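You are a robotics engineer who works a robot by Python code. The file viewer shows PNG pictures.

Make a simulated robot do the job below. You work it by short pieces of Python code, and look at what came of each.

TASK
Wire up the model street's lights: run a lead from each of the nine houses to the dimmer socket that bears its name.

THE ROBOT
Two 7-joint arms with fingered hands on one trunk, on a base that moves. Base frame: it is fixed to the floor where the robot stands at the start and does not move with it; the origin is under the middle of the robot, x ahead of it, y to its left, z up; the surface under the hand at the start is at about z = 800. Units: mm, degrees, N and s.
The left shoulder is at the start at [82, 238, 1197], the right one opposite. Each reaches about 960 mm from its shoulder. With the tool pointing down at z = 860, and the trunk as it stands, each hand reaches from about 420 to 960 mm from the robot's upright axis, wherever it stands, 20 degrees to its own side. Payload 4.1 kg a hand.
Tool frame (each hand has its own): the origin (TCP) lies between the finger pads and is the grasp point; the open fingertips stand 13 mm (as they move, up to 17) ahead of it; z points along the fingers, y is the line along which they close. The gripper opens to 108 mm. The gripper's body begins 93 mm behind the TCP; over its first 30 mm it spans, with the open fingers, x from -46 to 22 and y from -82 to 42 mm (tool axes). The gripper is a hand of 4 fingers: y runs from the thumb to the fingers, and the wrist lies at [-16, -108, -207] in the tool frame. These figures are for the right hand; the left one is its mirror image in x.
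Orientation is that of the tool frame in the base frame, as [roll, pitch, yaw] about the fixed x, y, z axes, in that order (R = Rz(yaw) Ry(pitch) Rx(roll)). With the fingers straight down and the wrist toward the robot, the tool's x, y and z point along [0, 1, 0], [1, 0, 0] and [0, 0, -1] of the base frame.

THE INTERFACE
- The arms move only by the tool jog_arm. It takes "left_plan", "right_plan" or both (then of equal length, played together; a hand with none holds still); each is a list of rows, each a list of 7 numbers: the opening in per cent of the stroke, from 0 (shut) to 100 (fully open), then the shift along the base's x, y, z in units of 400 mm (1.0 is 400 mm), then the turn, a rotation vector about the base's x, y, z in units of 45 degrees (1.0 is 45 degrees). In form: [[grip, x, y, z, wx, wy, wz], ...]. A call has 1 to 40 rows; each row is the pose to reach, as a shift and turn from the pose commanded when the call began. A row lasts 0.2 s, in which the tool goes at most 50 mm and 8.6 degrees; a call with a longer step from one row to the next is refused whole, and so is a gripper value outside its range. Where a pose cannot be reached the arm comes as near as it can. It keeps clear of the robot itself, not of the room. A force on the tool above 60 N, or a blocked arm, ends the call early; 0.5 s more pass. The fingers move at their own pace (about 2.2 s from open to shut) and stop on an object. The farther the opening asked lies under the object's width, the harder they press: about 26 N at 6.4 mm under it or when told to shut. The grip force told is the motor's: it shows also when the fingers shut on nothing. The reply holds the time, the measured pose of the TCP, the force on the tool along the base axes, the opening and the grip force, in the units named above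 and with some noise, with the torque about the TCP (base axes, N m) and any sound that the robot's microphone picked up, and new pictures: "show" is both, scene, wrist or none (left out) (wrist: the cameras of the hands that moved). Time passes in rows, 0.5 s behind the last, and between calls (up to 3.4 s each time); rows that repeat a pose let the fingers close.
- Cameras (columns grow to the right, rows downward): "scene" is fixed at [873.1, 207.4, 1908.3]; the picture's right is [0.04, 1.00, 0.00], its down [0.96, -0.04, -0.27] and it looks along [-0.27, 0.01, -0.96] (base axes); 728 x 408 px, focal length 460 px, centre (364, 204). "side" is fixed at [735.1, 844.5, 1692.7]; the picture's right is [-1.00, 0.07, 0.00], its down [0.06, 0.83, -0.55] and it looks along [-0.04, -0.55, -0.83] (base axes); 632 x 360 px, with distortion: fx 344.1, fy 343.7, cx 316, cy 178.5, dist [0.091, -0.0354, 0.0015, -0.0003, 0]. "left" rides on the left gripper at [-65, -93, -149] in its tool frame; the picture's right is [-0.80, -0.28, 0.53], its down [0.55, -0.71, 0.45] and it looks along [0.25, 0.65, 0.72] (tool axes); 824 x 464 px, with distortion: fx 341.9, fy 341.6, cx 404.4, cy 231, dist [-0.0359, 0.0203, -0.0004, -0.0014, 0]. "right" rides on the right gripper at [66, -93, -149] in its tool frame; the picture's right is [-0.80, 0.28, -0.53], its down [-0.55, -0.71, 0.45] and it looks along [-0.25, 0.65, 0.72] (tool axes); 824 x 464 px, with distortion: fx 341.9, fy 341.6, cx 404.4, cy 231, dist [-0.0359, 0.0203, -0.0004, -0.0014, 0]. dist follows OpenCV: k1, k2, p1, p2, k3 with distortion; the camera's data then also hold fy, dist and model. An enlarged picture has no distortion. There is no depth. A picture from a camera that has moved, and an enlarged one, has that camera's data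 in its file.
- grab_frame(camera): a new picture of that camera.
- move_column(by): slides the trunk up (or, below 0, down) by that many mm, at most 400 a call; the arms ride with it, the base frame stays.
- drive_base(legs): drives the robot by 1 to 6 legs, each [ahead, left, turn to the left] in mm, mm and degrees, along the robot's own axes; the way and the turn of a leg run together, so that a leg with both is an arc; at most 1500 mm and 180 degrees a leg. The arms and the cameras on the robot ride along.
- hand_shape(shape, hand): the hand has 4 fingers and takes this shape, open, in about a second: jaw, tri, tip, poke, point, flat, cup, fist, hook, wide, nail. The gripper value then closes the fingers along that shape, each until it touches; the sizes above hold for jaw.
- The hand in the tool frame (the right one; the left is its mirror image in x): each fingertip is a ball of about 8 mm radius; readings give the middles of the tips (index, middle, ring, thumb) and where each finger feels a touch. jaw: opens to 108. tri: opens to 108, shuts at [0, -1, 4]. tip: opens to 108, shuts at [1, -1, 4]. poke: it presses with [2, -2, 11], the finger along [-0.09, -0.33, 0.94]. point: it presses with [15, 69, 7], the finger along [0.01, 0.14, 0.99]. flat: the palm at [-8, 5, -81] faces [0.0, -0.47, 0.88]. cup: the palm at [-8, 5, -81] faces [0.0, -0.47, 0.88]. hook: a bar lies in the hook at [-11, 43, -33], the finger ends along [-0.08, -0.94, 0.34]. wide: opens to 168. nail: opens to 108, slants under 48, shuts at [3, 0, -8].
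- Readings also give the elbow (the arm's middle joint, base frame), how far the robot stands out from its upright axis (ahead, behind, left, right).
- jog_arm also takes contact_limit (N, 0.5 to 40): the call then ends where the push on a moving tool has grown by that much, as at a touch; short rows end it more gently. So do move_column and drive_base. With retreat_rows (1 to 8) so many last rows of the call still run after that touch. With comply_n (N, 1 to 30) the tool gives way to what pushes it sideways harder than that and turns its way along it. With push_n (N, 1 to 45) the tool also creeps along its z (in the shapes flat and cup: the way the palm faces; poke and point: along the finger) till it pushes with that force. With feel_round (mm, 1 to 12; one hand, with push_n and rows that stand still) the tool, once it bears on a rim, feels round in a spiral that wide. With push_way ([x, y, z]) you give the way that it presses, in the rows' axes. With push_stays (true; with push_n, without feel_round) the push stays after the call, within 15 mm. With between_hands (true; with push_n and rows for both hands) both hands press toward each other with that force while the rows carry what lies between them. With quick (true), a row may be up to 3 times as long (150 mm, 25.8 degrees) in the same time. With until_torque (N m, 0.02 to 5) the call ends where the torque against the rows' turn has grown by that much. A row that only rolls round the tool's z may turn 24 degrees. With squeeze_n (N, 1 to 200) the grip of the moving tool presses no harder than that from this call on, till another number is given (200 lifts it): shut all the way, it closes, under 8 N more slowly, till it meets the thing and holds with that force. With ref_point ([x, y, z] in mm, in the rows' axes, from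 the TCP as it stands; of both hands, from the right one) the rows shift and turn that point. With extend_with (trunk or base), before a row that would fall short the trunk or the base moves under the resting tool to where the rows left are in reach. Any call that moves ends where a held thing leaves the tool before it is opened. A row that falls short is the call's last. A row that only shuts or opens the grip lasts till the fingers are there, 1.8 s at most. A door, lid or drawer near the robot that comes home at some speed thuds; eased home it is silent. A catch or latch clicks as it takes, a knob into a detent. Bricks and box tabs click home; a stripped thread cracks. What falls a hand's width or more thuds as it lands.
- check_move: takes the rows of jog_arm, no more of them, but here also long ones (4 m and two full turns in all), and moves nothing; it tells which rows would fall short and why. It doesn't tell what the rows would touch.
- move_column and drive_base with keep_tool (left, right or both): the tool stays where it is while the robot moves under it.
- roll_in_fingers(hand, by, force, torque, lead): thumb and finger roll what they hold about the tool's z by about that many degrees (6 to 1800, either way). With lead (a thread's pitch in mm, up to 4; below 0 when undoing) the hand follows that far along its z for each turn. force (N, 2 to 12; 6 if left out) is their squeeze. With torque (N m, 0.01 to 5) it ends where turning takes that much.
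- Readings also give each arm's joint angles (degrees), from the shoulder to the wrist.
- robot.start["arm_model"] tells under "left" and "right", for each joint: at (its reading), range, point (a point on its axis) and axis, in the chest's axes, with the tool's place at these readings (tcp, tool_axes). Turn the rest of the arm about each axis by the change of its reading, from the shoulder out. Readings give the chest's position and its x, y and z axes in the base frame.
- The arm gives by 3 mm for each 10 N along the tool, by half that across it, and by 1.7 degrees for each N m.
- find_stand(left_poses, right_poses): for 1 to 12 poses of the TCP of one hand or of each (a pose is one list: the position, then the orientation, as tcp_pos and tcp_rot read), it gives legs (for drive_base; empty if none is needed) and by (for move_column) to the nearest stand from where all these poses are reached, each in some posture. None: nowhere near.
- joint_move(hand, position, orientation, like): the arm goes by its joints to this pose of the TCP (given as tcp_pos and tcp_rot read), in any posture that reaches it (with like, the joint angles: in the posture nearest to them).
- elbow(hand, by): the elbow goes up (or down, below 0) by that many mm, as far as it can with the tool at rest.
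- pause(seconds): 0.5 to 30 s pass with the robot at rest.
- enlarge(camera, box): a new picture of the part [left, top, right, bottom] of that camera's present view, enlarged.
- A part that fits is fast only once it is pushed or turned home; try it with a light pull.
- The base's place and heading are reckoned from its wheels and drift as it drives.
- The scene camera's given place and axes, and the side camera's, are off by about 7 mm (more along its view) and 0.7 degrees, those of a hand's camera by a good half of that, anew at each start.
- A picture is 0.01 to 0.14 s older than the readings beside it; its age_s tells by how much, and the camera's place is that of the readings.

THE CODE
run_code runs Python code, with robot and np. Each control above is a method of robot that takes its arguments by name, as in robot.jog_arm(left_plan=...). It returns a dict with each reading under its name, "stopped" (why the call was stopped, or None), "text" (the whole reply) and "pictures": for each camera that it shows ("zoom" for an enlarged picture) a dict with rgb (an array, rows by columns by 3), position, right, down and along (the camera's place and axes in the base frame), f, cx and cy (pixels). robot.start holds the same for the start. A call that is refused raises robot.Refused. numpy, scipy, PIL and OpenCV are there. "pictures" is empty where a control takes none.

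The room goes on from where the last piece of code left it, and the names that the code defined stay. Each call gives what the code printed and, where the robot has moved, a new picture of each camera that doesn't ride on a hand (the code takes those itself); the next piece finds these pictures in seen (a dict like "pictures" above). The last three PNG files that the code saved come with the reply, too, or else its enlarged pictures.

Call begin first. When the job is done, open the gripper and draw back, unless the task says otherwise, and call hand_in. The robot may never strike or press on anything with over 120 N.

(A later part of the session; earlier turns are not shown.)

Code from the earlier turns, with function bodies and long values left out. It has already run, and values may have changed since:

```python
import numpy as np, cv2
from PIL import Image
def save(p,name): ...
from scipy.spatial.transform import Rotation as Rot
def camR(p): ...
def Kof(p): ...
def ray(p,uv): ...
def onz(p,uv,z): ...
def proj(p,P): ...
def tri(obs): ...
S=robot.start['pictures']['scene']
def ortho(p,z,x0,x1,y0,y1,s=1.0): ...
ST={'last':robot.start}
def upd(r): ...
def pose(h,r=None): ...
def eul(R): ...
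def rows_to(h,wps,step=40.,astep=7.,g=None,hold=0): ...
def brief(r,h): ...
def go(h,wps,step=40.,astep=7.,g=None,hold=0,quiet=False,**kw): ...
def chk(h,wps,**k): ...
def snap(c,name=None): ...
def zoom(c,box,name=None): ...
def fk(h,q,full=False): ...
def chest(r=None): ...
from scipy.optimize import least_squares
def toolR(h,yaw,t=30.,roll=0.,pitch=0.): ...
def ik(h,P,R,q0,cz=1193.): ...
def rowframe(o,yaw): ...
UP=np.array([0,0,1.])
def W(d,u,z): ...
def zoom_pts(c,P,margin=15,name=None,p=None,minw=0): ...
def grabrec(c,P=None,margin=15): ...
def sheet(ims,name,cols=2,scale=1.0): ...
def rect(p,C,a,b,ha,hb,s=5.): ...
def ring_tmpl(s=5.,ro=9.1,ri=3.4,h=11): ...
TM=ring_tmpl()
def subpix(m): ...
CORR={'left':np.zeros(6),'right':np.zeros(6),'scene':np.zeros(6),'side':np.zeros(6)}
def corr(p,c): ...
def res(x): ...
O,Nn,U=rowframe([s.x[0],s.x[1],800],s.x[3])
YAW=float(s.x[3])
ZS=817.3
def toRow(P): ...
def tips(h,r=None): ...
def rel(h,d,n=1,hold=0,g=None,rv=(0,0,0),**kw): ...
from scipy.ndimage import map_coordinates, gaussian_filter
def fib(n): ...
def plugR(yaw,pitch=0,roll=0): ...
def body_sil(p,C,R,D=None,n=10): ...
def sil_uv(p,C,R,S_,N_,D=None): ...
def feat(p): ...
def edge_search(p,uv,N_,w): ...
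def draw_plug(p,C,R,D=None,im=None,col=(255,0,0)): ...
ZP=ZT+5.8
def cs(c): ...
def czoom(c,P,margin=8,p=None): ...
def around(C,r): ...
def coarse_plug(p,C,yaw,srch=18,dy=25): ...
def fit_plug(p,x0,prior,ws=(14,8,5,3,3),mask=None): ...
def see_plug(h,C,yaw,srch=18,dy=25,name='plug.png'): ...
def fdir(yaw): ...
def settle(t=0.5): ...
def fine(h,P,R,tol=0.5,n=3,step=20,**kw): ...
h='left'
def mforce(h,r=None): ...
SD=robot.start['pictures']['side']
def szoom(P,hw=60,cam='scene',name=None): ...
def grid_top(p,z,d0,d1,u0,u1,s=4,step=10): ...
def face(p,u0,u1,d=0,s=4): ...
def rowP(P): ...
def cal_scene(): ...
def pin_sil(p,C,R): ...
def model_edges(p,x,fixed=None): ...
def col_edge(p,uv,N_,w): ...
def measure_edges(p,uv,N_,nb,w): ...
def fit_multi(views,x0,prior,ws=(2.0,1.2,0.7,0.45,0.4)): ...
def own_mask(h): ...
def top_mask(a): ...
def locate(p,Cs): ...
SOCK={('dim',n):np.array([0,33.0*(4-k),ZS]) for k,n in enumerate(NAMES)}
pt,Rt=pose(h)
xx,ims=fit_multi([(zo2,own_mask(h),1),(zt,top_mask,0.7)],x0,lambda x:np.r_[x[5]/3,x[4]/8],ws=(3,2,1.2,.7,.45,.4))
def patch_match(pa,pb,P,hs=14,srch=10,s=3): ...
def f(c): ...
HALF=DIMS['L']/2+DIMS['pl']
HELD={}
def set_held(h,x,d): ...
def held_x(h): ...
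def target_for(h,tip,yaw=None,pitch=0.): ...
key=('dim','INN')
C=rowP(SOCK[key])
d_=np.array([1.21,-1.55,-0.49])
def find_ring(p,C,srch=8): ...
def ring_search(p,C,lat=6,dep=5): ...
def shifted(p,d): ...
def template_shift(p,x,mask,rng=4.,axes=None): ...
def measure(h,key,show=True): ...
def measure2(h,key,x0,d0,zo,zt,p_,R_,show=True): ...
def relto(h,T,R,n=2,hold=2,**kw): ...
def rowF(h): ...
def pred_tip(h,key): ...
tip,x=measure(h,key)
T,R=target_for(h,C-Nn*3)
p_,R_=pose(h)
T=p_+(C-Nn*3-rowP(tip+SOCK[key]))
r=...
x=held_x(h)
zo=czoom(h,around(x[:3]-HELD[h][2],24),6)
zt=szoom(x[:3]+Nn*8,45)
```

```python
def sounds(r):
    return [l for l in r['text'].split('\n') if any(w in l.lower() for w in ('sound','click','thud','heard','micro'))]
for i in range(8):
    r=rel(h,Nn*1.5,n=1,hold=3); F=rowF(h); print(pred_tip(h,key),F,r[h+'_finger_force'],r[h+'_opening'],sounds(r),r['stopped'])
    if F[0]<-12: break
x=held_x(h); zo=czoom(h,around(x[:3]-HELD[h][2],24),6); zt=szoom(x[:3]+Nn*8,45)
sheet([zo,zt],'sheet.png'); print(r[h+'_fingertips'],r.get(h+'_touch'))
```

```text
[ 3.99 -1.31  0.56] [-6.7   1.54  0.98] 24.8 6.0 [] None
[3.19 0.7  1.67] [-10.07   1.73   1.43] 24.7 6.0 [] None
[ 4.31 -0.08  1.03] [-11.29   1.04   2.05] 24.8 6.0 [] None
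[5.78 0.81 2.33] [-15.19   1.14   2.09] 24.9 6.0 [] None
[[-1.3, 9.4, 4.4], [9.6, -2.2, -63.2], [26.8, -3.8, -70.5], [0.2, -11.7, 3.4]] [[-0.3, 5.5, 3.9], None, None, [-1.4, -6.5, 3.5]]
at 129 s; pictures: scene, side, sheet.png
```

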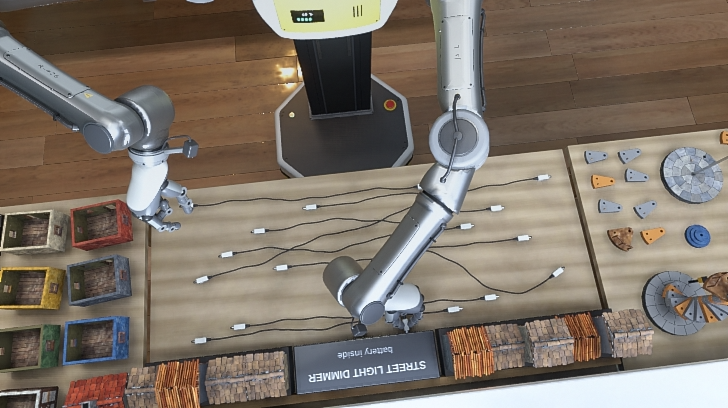

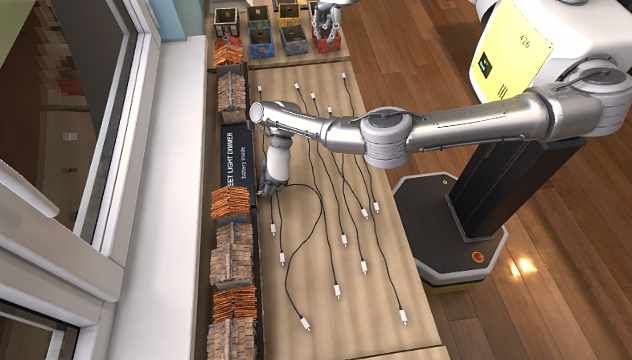

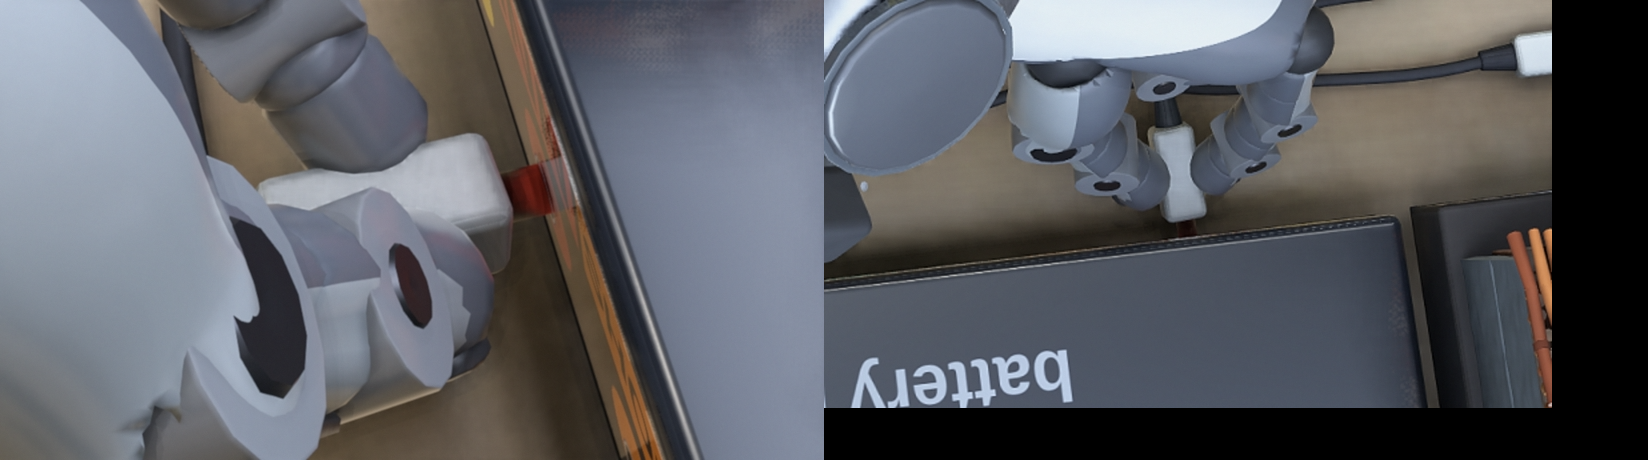

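```python
zd=szoom(x[:3]+Nn*8,35,'side')
C=rowP(SOCK[key])
x0=held_x(h)
dv,s2=template_shift(zt,x0,top_mask,5.); x0[:3]+=dv
xt,ims=fit_multi([(zt,top_mask,1)],x0,lambda y:np.r_[(y[2]-ZS)/.1,y[4]/.5,y[5]/2],ws=(1.,.6,.4))
print('top only',toRow(xt[:3]+plugR(*xt[3:])[:,0]*HALF)-SOCK[key],xt[3]-YAW)
z1=shifted(zo,HELD[h][2]); x1=held_x(h); dv,s1=template_shift(z1,x1,own_mask(h),4); x1[:3]+=dv; vd=x1[:3]-z1['position']; vd/=np.linalg.norm(vd); xa=x1.copy()
x1,im1=fit_multi([(z1,own_mask(h),1)],x1,lambda y:np.r_[(y[:3]-xa[:3])@vd/2,(y[3]-xt[3])/.2,(y[4]-xa[4])/8,(y[5]-xa[5])/3],ws=(1.5,1.0,.6,.4))
print('own',x1[3]-YAW,x1[4:])
sheet([im1[0],ims[0],draw_plug(zd,xt[:3],plugR(*xt[3:]))],'sheet.png')
print(ST['last']['left_ft_torque'])
```

```text
top only [ 5.54 -0.12 -0.  ] 2.2706474973611286
own 2.3510860218270375 [-7.95 -1.15]
[-0.02, 0.1, 0.04]
at 129 s; pictures: sheet.png
```

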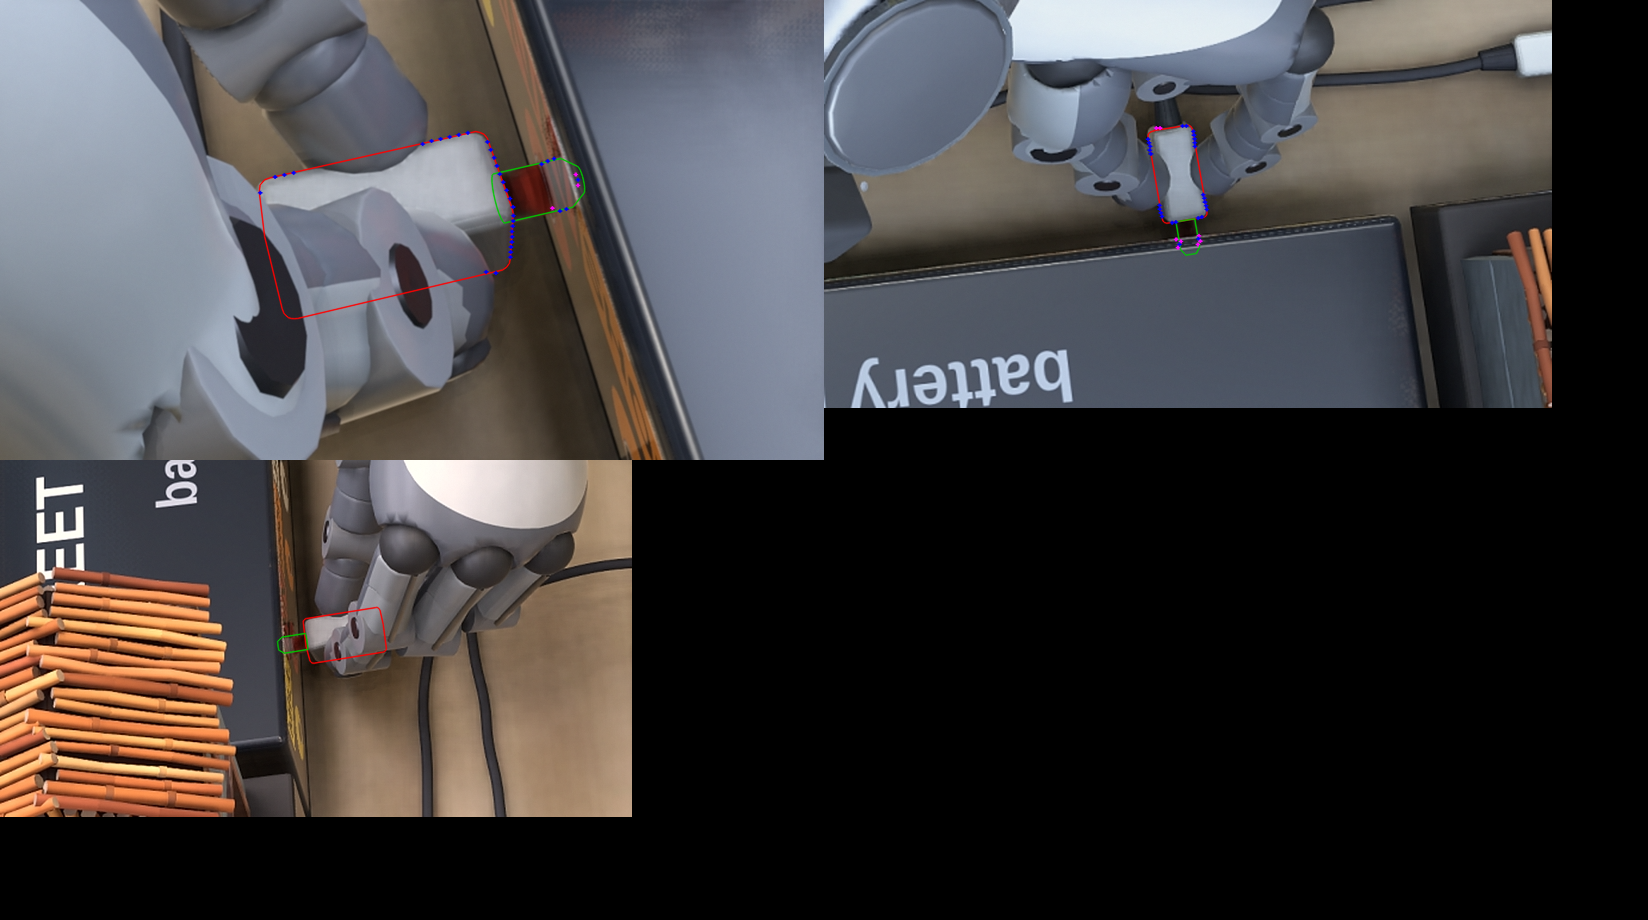

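```python
def top_fit(h,key,zt=None,x0=None):
    x0=held_x(h) if x0 is None else x0.copy(); zt=zt or szoom(x0[:3]+Nn*8,45)
    x0[2]=ZS; x0[4:]=0
    dv,s2=template_shift(zt,x0,top_mask,6.); x0[:3]+=dv
    xt,ims=fit_multi([(zt,top_mask,1)],x0,lambda y:np.r_[(y[2]-ZS)/.1,y[4]/.5,y[5]/2],ws=(1.,.6,.4))
    return toRow(xt[:3]+plugR(*xt[3:])[:,0]*HALF)-SOCK[key],xt[3]-YAW,ims[0]
for i in range(3):
    r=rel(h,-UP*1.3+U*0.3,n=1,hold=3); F=rowF(h); print(pred_tip(h,key),F,r[h+'_finger_force'],r[h+'_opening'],sounds(r),r['stopped'],top_fit(h,key)[:2])
x=held_x(h); zo=czoom(h,around(x[:3]-HELD[h][2],24),6); zt=szoom(x[:3]+Nn*8,45)
sheet([zo,zt],'sheet.png')
```

```text
[ 5.08 -0.64  0.63] [-15.     1.69   3.45] 25.1 6.0 [] None (array([ 5.6 , -0.16,  0.  ]), np.float64(2.2290823079007085))
[ 9.03 -0.37 -0.33] [-11.36   1.     2.65] 25.3 6.0 [] None (array([ 8.33, -0.04,  0.  ]), np.float64(2.6581818774585297))
[ 9.12  0.23 -2.04] [-7.84  0.09  3.  ] 24.7 6.0 ['heard: snap'] None (array([ 8.91, -0.13,  0.  ]), np.float64(1.8487938824436085))
at 132 s; pictures: scene, side, sheet.png
```

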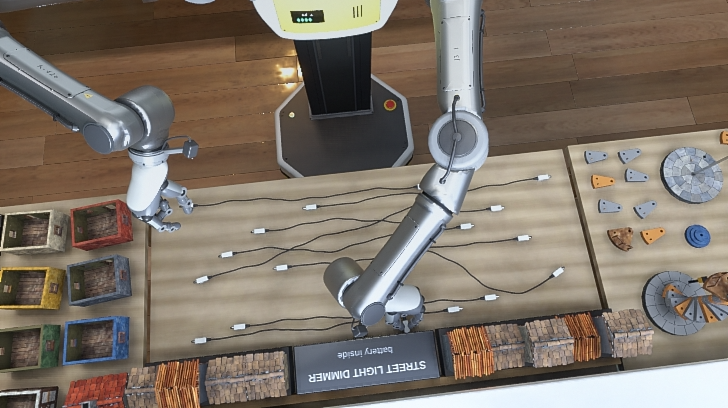

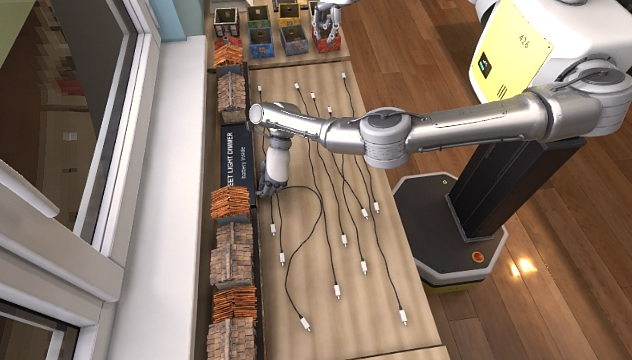

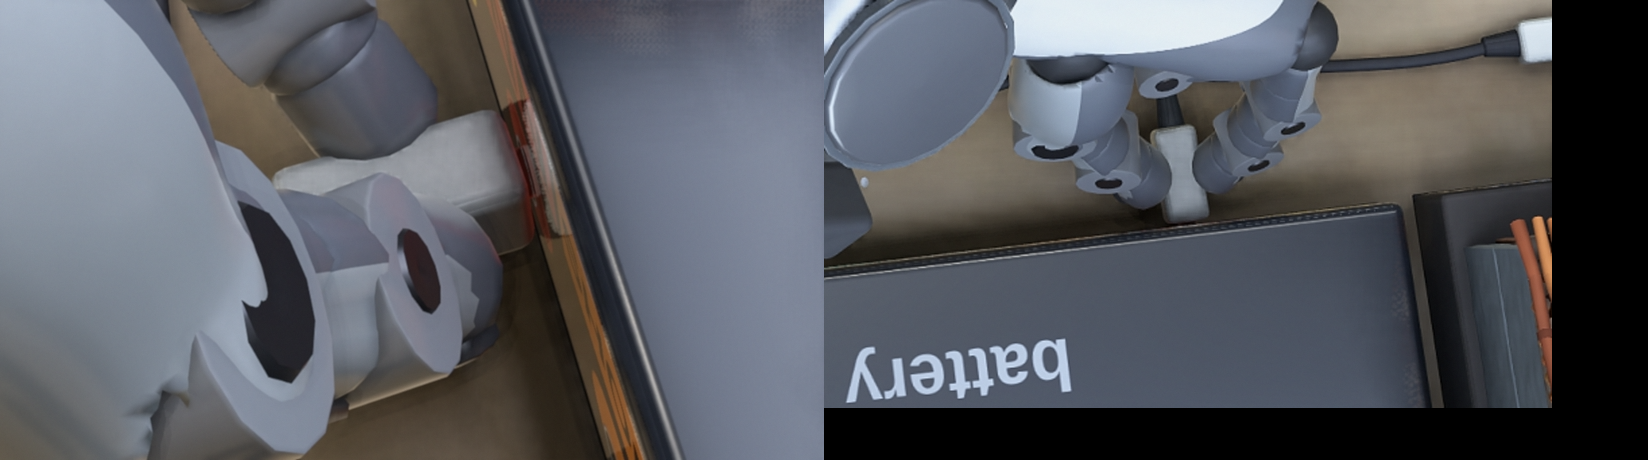

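```python
for i in range(3):
    r=rel(h,Nn*1.5,n=1,hold=3); F=rowF(h); print(pred_tip(h,key),F,sounds(r),top_fit(h,key)[:2])
    if F[0]<-12: break
for i in range(12):
    F=rowF(h); r=rel(h,-Nn*(1.5 if F[0]<-2 else 1.0)+UP*np.clip(F[2]*.2,-.6,.6)+U*np.clip(F[1]*.2,-.6,.6),n=1,hold=3); F=rowF(h); print(pred_tip(h,key),F,sounds(r))
    if F[0]>1.5: break
print(top_fit(h,key)[:2])
r=rel(h,Nn*0.8,n=1,hold=2); print(rowF(h))
r=rel(h,[0,0,0],g=17,hold=3); print(r[h+'_opening'],rowF(h),r.get(h+'_touch'))
x_in=held_x(h)
p,R=pose(h); r=rel(h,UP*30-Nn*12,n=6,hold=1,contact_limit=4); brief(r,h)
r=rel(h,UP*20-Nn*40,n=3,hold=1)
t_,y_,im=top_fit(h,key,x0=x_in); print(t_,y_)
zo=czoom(h,around(x_in[:3],35),6)
sheet([zo,im],'sheet.png')
```

```text
[10.58  0.1  -1.28] [-8.97  0.18  3.42] [] (array([ 9.59, -0.09,  0.01]), np.float64(1.6575344306752466))
[10.8   0.29 -1.38] [-11.52  -0.33   3.43] [] (array([ 9.67, -0.06,  0.01]), np.float64(1.4800062457028131))
[11.08  0.32 -1.53] [-14.34   0.41   3.16] [] (array([10.57, -0.07,  0.01]), np.float64(1.2896578612716239))
[11.    0.53 -1.23] [-12.69   2.22   2.17] []
[10.36  1.23 -2.68] [-7.72  0.71  1.8 ] []
[ 9.97  1.21 -2.58] [-3.75  0.72  0.21] []
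[ 8.51  1.38 -0.74] [-0.41  1.07  0.35] []
[ 8.33  1.69 -1.04] [1.37 0.4  0.13] []
[ 9.31  2.73 -2.14] [ 3.35  0.22 -0.11] []
(array([ 9.31, -0.14,  0.01]), np.float64(0.28720946642056155))
[ 2.8  -0.41  0.31]
20.3 [0.91 0.02 0.44] None
[149s] left pos [839.8 299.5 856.1] rot [ 179.5   24.7 -171.1] F [-0.8 -0.9 -0.7] open 20.3 gf 0.0 stopped: None
[ 9.28 -0.35  0.  ] 0.11952795008030392
at 150 s; pictures: scene, side, sheet.png
```

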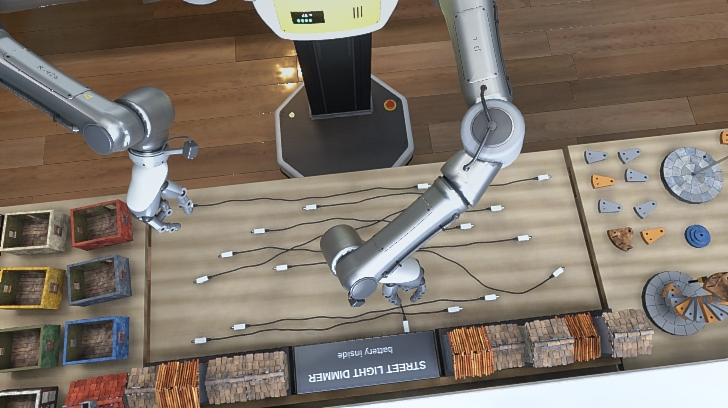

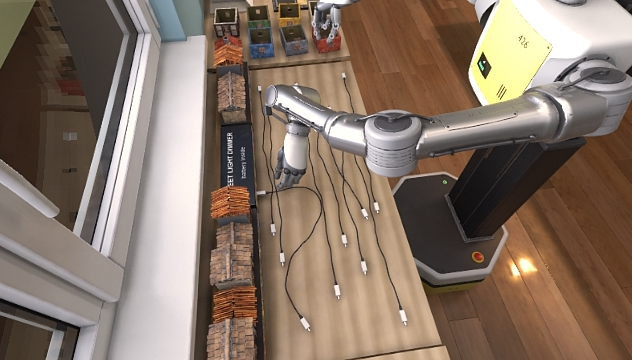

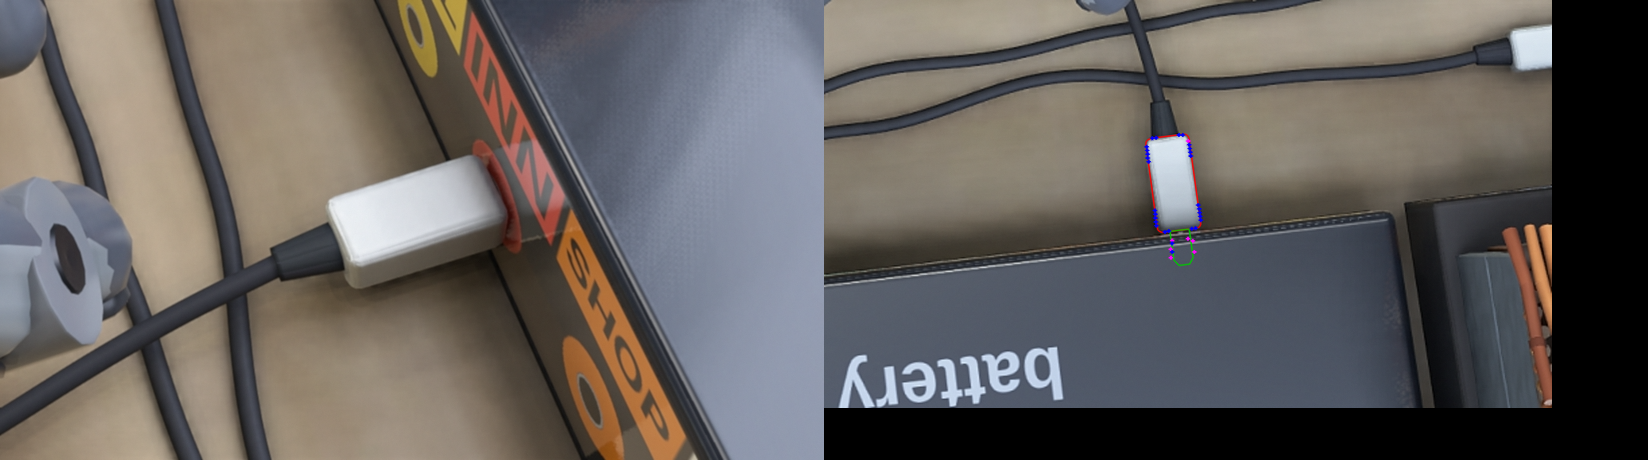

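```python
def basepose():
    b=ST['last']['robot x, y, heading']; return np.array([b[0],b[1],0.]),b[2]
def B(a,l,z):
    o,y=basepose(); return o+fdir(y)*a+fdir(y+90)*l+UP*z
def base_row():
    o,y=basepose(); return toRow(o)[:2],y-YAW
print(base_row())
wp=[(W(-150,120,960),None),(B(520,330,1100),toolR('left',YAW-10,15))]
print(chk('left',wp)); r=go('left',wp,g=21); print(r['left_joint angles'],r['stands out'])
snap('left','left.png')
```

```text
(array([-783.57,    5.2 ]), 0.1171097740826994)
every row is in reach
left fingertips at the last pose, as now bent (base frame): [[593.0, 535.0, 1097.0], [567.0, 517.0, 1148.0], [547.0, 516.0, 1152.0], [588.0, 501.0, 1098.0]]
[153s] left pos [ 588.9  518.6 1100.5] rot [179.8  15.1 174.1] F [0.6 0.3 0. ] open 23.3 gf 0.0 stopped: None
[112.9, 80.2, -100.5, 122.1, -101.5, 98.4, -35.9] [554.0, 289.0, 601.0, 664.0]
at 153 s; pictures: scene, side, left.png
```

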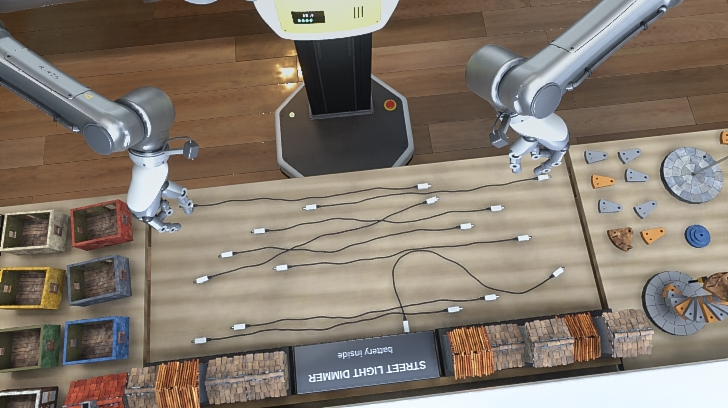

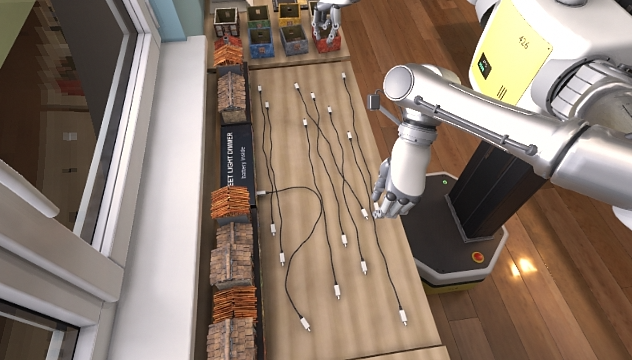

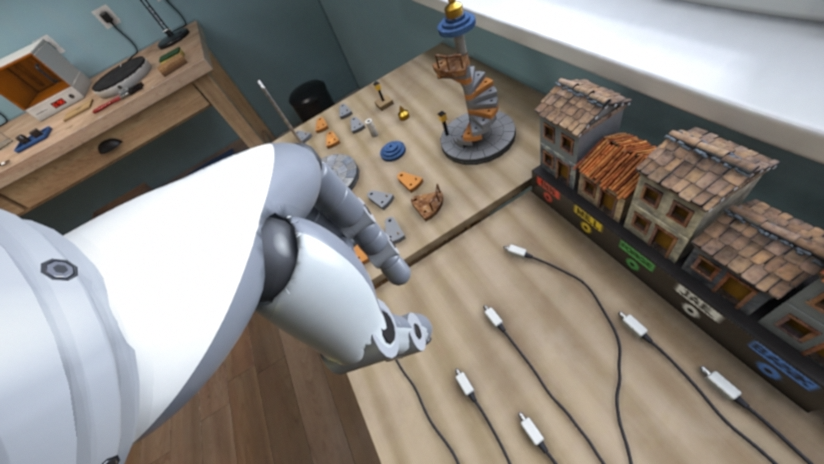

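```python
pl=cs('left'); Sc=corr(S,CORR['scene'])
def height_at(p,uv,Pxy):
    v=ray(p,uv)[0]; o=p['position']; t=((Pxy[:2]-o[:2])@v[:2])/(v[:2]@v[:2]); return o+v*t
b1=onz(Sc,(692,175),812)[0]; print('pole',toRow(b1),toRow(height_at(pl,(260,80),b1)))
b2=onz(Sc,(677,303),812)[0]; print('stair',toRow(b2),toRow(height_at(pl,(452,0),b2)))
PARK={'left':lambda:(B(400,370,1190),toolR('left',YAW-30,15)),'right':lambda:(B(400,-370,1190),toolR('right',YAW+30,15))}
print(chk('left',[PARK['left']()])); r=go('left',[PARK['left']()]); print(r['left_joint angles'],r['left_elbow'])
wp=[(B(520,-230,1050),toolR('right',YAW+50,25))]
print(chk('right',wp)); r=go('right',wp,g=21)
def drive_to(u,d=-785.):
    (d0,u0),dy=base_row(); a=np.radians(dy)
    v=np.array([d-d0,u-u0]); leg=[float(v[0]*np.cos(a)+v[1]*np.sin(a)),float(-v[0]*np.sin(a)+v[1]*np.cos(a)),0.]
    r=upd(robot.drive_base(legs=[leg])); print('base',base_row(),r['stopped']); return r
r=drive_to(660)
snap('right','right.png')
```

```text
pole [-291.43  854.7   812.  ] [-289.22  854.82 1056.52]
stair [  7.06 725.18 812.  ] [   8.52  724.38 1066.76]
every row is in reach
left fingertips at the last pose, as now bent (base frame): [[476.0, 566.0, 1187.0], [445.0, 555.0, 1237.0], [426.0, 561.0, 1242.0], [458.0, 531.0, 1187.0]]
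[155s] left pos [ 465.1  549.6 1189.9] rot [-179.9   14.9  154.1] F [0.3 0.3 1.2] open 23.3 gf 0.1 stopped: None
[124.5, 108.7, -89.4, 136.3, -92.9, 101.1, -68.9] [154.9, 749.8, 1348.9]
every row is in reach
right fingertips at the last pose, as now bent (base frame): [[645.0, -50.0, 1046.0], [608.0, -63.0, 1092.0], [594.0, -76.0, 1093.0], [614.0, -29.0, 1047.0]]
[156s] right pos [ 630.8  -39.6 1052. ] rot [179.6 -24.9  54.5] F [-0.1 -0.1 -0.2] open 20.2 gf 0.1 stopped: None
base (array([-780.85,  660.65]), -0.3828902259173006) None
at 161 s; pictures: scene, side, right.png
```

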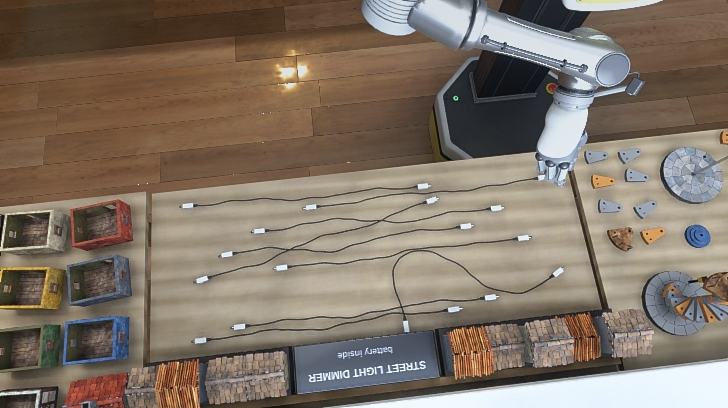

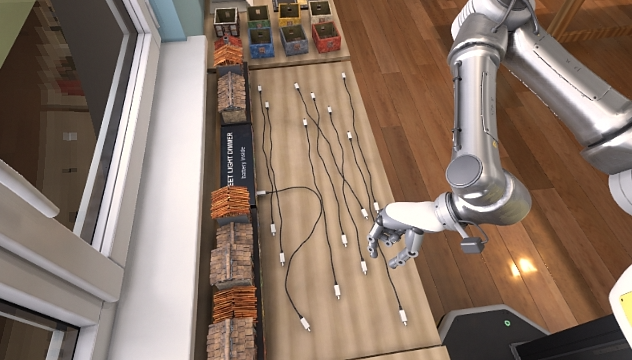

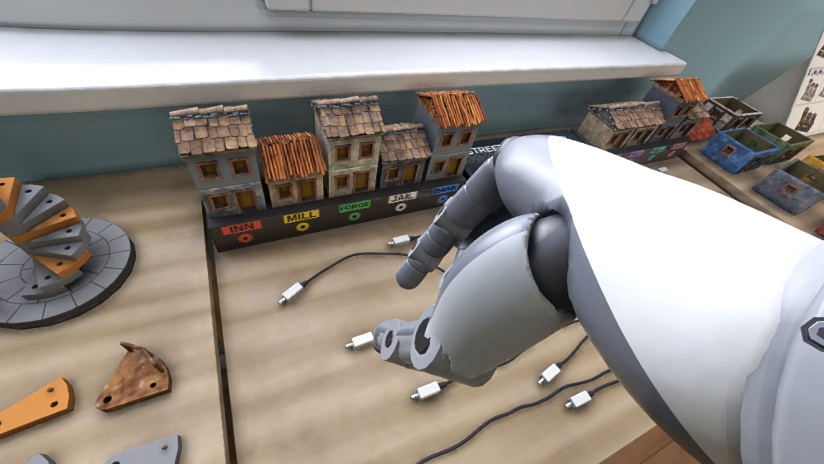

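```python
O0,YAW0=O.copy(),YAW
def setframe(o,yaw):
    global O,Nn,U,YAW
    O,Nn,U=rowframe([o[0],o[1],800],yaw); YAW=float(yaw)
def fixcam(p,cam):
    q=corr(p,CORR[cam]); R=Rot.from_euler('z',YAW-YAW0,degrees=True).as_matrix()
    q['position']=O+R@(q['position']-O0)
    for k in('right','down','along'): q[k]=R@q[k]
    return q
def szoom(P,hw=60,cam='scene',name=None):
    base=S if cam=='scene' else SD
    uv=proj(fixcam(base,cam),P)[0]; H,Wd=base['rgb'].shape[:2]; hh=hw*H/Wd
    u=np.clip(uv[0],hw,Wd-hw); v=np.clip(uv[1],hh,H-hh)
    z=zoom(cam,[u-hw,v-hh,u+hw,v+hh],name); z['raw']=dict(z); return fixcam(z,cam)
def flat_prior(x): return np.r_[(x[2]-ZP)*50,x[4:6]*10]
def scene_plug(d,u,yaw,srch=14,dy=10):
    P=W(d,u,ZP); z=szoom(P,45); sc,C1,y1=coarse_plug(z,P,YAW+yaw,srch,dy)
    x,q=fit_plug(z,np.r_[C1,y1,0,0],flat_prior,ws=(8,5,3,3))
    return np.r_[toRow(x[:3])[:2],x[3]-YAW],q
def find_plugs(p=None):
    """white blobs on the table in the overhead picture"""
    p=p or fixcam(snap('scene'),'scene'); s=1.5; d0,d1,u0,u1=-400,-2,-490,560
    im=rect(p,W((d0+d1)/2,(u0+u1)/2,ZP+5),-U,-Nn,(u1-u0)/2,(d1-d0)/2,s).astype(float)
    m=((im[...,2]>185)&(im[...,2]>im[...,0]-8)).astype(np.uint8); n,lab,st,ce=cv2.connectedComponentsWithStats(m); out=[]
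    for i in range(1,n):
        a=st[i,4]/s/s
        if not 150<a<520: continue
        yy,xx_=np.nonzero(lab==i); P=np.c_[d1-yy/s,u1-xx_/s]; c=P.mean(0); w,v=np.linalg.eigh(np.cov(P.T)); ax=v[:,1]
        if not 5<np.sqrt(w[1])<10.5: continue
        def dark(sg):
            Q=c+np.outer(np.arange(16,30,1.),ax*sg); return map_coordinates(im[...,1],[(d1-Q[:,0])*s,(u1-Q[:,1])*s],order=1,mode='nearest').mean()
        if dark(1)<dark(-1): ax=-ax
        out.append(np.r_[c,np.degrees(np.arctan2(ax[1],ax[0]))])
    return sorted(out,key=lambda a:-a[0])
def overview(name='o.png'):
    z=fixcam(zoom('scene',[135,130,635,408]),'scene'); Image.fromarray(grid_top(z,ZP,-410,20,-500,580,1.4,20)).save(name)
for a in find_plugs(): print(a)
overview()
```

```text
[-14.31  98.55   2.48]
[ -36.54 -368.42  -90.49]
[-39.02 213.24  90.64]
[-55.89 302.34  90.23]
[ -56.58 -279.63  -89.71]
[-95.21 470.88 117.91]
[-173.74 -362.18  -78.88]
[-180.24 -175.15  -90.07]
[-184.98  406.95   90.7 ]
[-226.71 -302.19  -86.7 ]
[-229.23  275.23   90.32]
[-265.    356.87   89.38]
[-275.19 -222.37  -92.19]
[-303.38  203.06  102.11]
[-320.2   -94.25  -86.83]
[-341.75  187.64   89.95]
[-358.5  -393.3   -91.99]
[-361.21  490.73  -12.2 ]
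at 161 s; pictures: o.png
```

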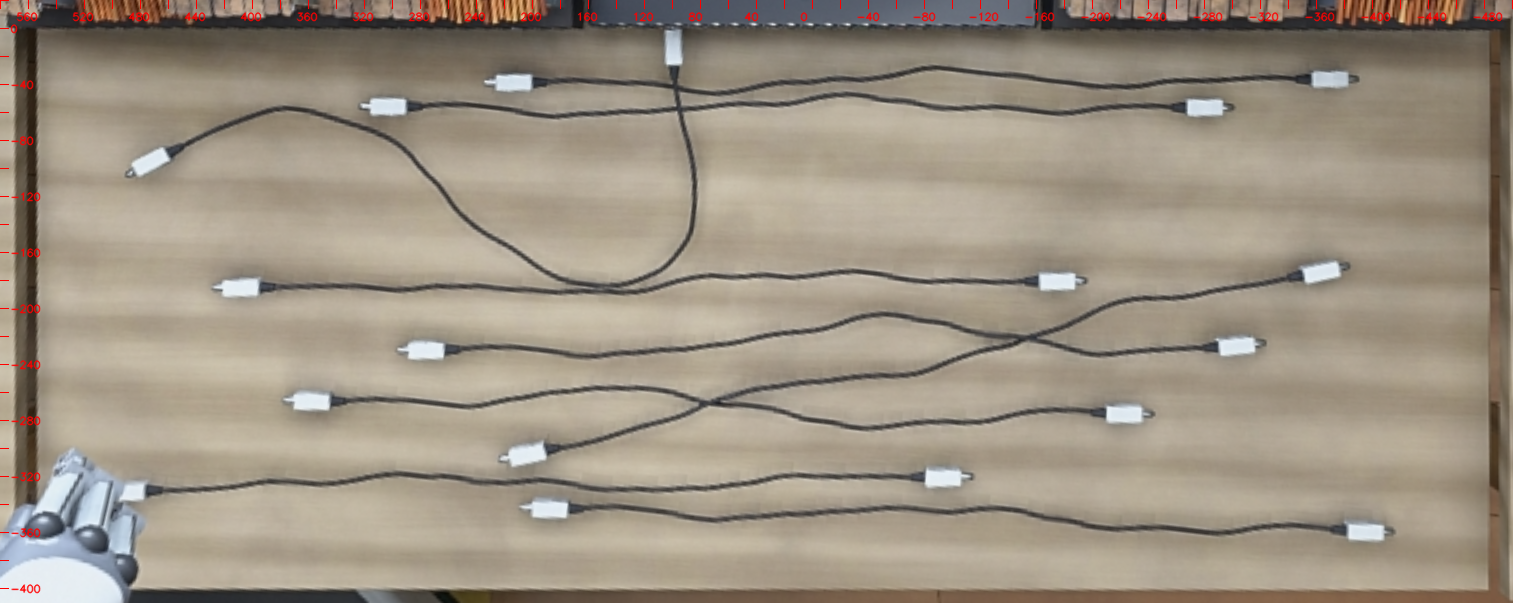

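```python
LM=[scene_plug(*a)[0] for a in [(-39,213,90),(-56,302,90),(-95,471,118),(-185,407,90),(-229,275,90),(-265,357,90)]]
print(np.array(LM))
HL=['BANK','JAIL','FORGE','MILL','INN']
pr=cs('right')
for n,uv in zip(HL,[(441,200),(400,208),(355,217),(303,227),(246,238)]):
    v=ray(pr,uv)[0]; t=((O-pr['position'])@Nn)/(v@Nn); print(n,toRow(pr['position']+v*t), toRow(onz(pr,uv,ZS)[0]))
def obs_view(h,plugs,rings,srch=16):
    """measure plugs (row d,u,yaw) and rings (row points) in the wrist camera"""
    settle(); p=cs(h); out=[]; H,Wd=p['rgb'].shape[:2]
    def vis(P):
        if (P-p['position'])@p['along']<50: return False
        uv=proj(p,P)[0]; return 25<uv[0]<Wd-25 and 20<uv[1]<H-20
    for i,a in enumerate(plugs):
        P=W(a[0],a[1],ZP)
        if not vis(P): continue
        z=czoom(h,around(P,38),4,p); sc,C1,y1=coarse_plug(z,P,YAW+a[2],srch,5)
        if sc<0.7: continue
        x,q=fit_plug(z,np.r_[C1,y1,0,0],flat_prior,ws=(10,6,4,3))
        if q>0.5: out.append(('plug',i,z,proj(z,x[:3])[0],x[:3]))
    for i,a in enumerate(rings):
        P=rowP(a)
        if not vis(P): continue
        z=czoom(h,[P+U*30+UP*25,P-U*30-UP*25,P+U*30-UP*25,P-U*30+UP*25],4,p); uv,X,sc=find_ring(z,P,14)
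        if sc>0.9: out.append(('ring',i,z,uv,X))
    return out
V=[obs_view('right',LM,[])]
for o in V[0]: print(o[0],o[1],toRow(o[4])[:2]-LM[o[1]][:2])
```

```text
[[ -38.13  214.24   90.47]
 [ -55.26  303.42   89.95]
 [ -94.18  471.24  117.3 ]
 [-184.26  407.39   90.86]
 [-228.8   275.64   90.95]
 [-265.02  356.95   89.31]]
BANK [  0.   205.93 816.43] [ -0.74 206.56 817.3 ]
JAIL [ -0.   282.61 817.03] [ -0.23 282.75 817.3 ]
FORGE [  0.   358.42 817.18] [ -0.1  358.46 817.3 ]
MILL [  0.   437.13 818.25] [  0.81 437.01 817.3 ]
INN [ -0.   514.27 819.27] [  1.69 514.41 817.3 ]
plug 1 [ 0.9  -1.51]
plug 2 [0.91 0.86]
plug 3 [0.07 0.87]
plug 5 [-0.61  0.83]
at 161 s; pictures: scene, side, 319_zoom.png, 320_zoom.png, 321_zoom.png
```

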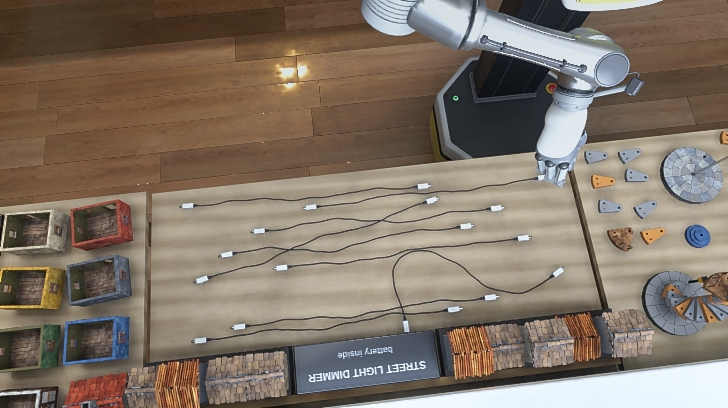

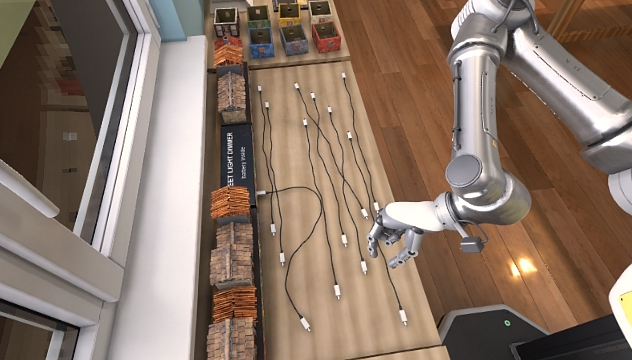

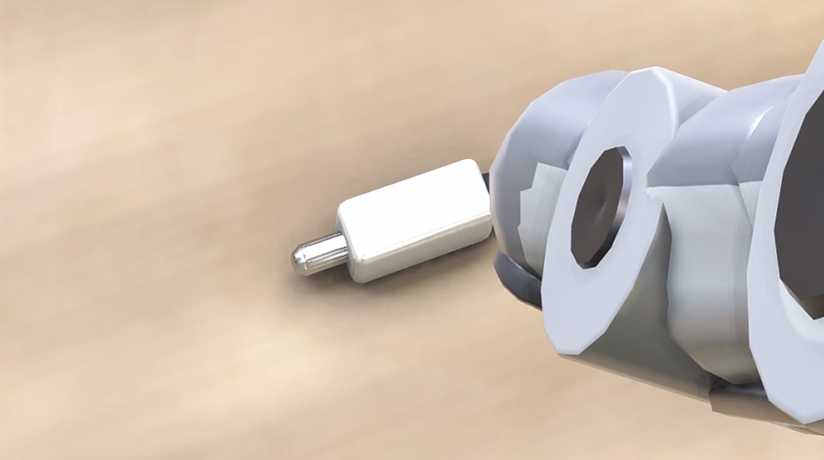

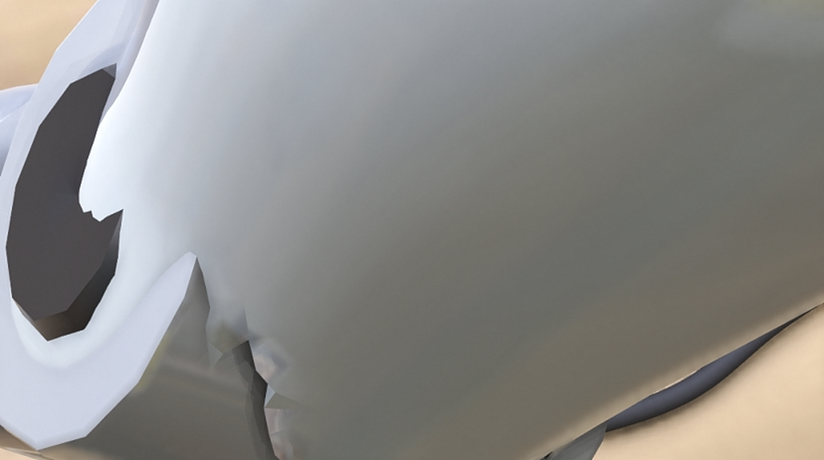

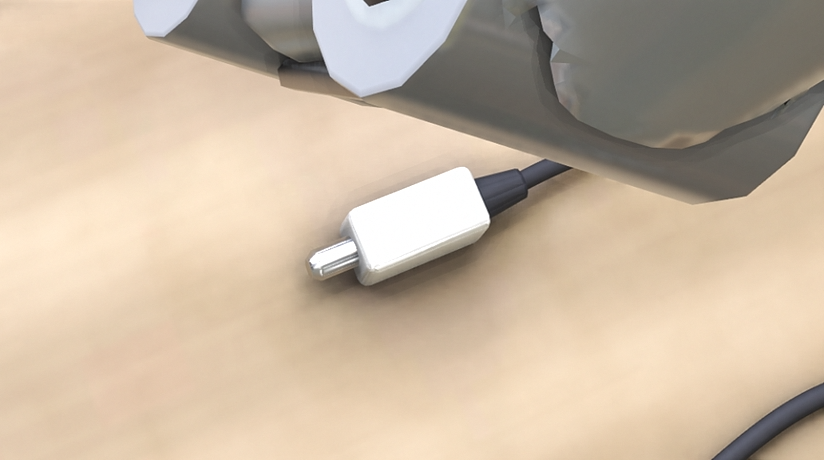

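```python
RL=[np.array([0,206+77*i,ZS]) for i in range(5)]
V=[obs_view('right',LM,RL)]
for v in [(W(-170,330,920),toolR('right',YAW+60,25)),(W(-150,200,920),toolR('right',YAW+75,20)),(W(-200,420,900),toolR('right',YAW+20,40))]:
    t=chk('right',[v])
    if not t.startswith('every'): print(t); continue
    go('right',[v]); V.append(obs_view('right',LM,RL))
def bundle(V,LM,RL,fixed_rings=False):
    nr=len(RL); nv=len(V)
    def unpack(x): return x[:3],x[3:3+nr],x[3+nr:5+nr],x[5+nr:].reshape(nv,6)
    def f(x,rep=False):
        fr,us,dz,cv=unpack(x); o,n,u=rowframe([O[0]+fr[0],O[1]+fr[1],800],YAW+fr[2]); out=[]
        for k,v in enumerate(V):
            for kind,i,z,uv,_ in v:
                a=[LM[i][0],LM[i][1],ZP] if kind=='plug' else [RL[i][0]+dz[0],RL[i][1]+us[i],RL[i][2]+dz[1]]
                P=o+n*a[0]+u*a[1]+UP*(a[2]-800); p=corr(z,cv[k])
                e=(proj(p,P)[0]-uv)/p['f']*((P-p['position'])@p['along']); out+=list(e/(0.35 if kind=='plug' else 0.15))
                if rep: print(k,kind,i,e)
        return np.r_[out,(cv[:,:3]/1.2).ravel(),(cv[:,3:]/0.2).ravel(),fr/np.array([20,20,1.]),us/(0.2 if fixed_rings else 10),dz/(0.2 if fixed_rings else 3)]
    s=least_squares(f,np.zeros(5+nr+6*nv),loss='soft_l1',f_scale=1.5)
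    return unpack(s.x),f,s
(fr,us,dz,cv),f_,s_=bundle(V,LM,RL); f_(s_.x,True)
print('frame',fr,'u',[round(RL[i][1]+us[i],2) for i in range(5)],'d,z',dz); print(cv)
save(V[-1][-1][2],'plug.png')
```

```text
[164s] right pos [682.6 519.7 919. ] rot [179.6 -24.9  64.4] F [-0.2  0.5 -0.7] open 20.3 gf 0.0 stopped: None
[166s] right pos [713.6 390.1 919.9] rot [-179.5  -20.1   78.8] F [ 0.1 -0.1  0.3] open 20.3 gf 0.0 stopped: None
[168s] right pos [645.8 606.3 902.1] rot [179.7 -39.9  24.4] F [ 0.6 -0.2 -0.6] open 20.3 gf 0.0 stopped: None
0 plug 1 [-0.44  0.2 ]
0 plug 2 [ 0.19 -0.22]
0 plug 3 [ 0.18 -0.1 ]
0 plug 5 [-0.04  0.15]
0 ring 0 [0.01 0.02]
0 ring 1 [-0.04  0.01]
0 ring 2 [ 0.01 -0.05]
0 ring 3 [0.01 0.02]
0 ring 4 [0.01 0.01]
1 plug 1 [-0.53  0.15]
1 plug 2 [-0.03 -0.12]
1 plug 3 [ 0.39 -0.27]
1 plug 4 [0.16 0.21]
1 ring 1 [-0.01  0.02]
1 ring 2 [-0.01 -0.  ]
1 ring 3 [-0.    0.03]
1 ring 4 [ 0.01 -0.04]
2 plug 0 [-0.21  0.14]
2 plug 1 [-0.25  0.08]
2 plug 3 [0.27 0.11]
2 ring 0 [0.02 0.  ]
2 ring 1 [0.02 0.03]
2 ring 2 [-0.05 -0.03]
2 ring 3 [-0.01 -0.05]
2 ring 4 [0.02 0.01]
3 plug 0 [0.03 0.04]
3 plug 1 [-0.14  0.13]
3 plug 2 [ 0.03 -0.24]
3 ring 0 [-0.03  0.01]
3 ring 1 [ 0.01 -0.01]
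3 ring 2 [ 0.05 -0.01]
3 ring 3 [0.02 0.  ]
3 ring 4 [-0.03  0.02]
frame [-3.67  1.12 -0.3 ] u [np.float64(204.55), np.float64(281.93), np.float64(359.41), np.float64(437.01), np.float64(514.47)] d,z [0.06 0.3 ]
[[-0.2   0.66  1.81 -0.22 -0.12  0.02]
 [-0.06  0.7   1.56 -0.23 -0.09  0.08]
 [-2.05  1.67  0.6  -0.04 -0.13  0.05]
 [ 0.42  0.29  1.45 -0.2   0.02 -0.04]]
at 169 s; pictures: scene, side, plug.png
```

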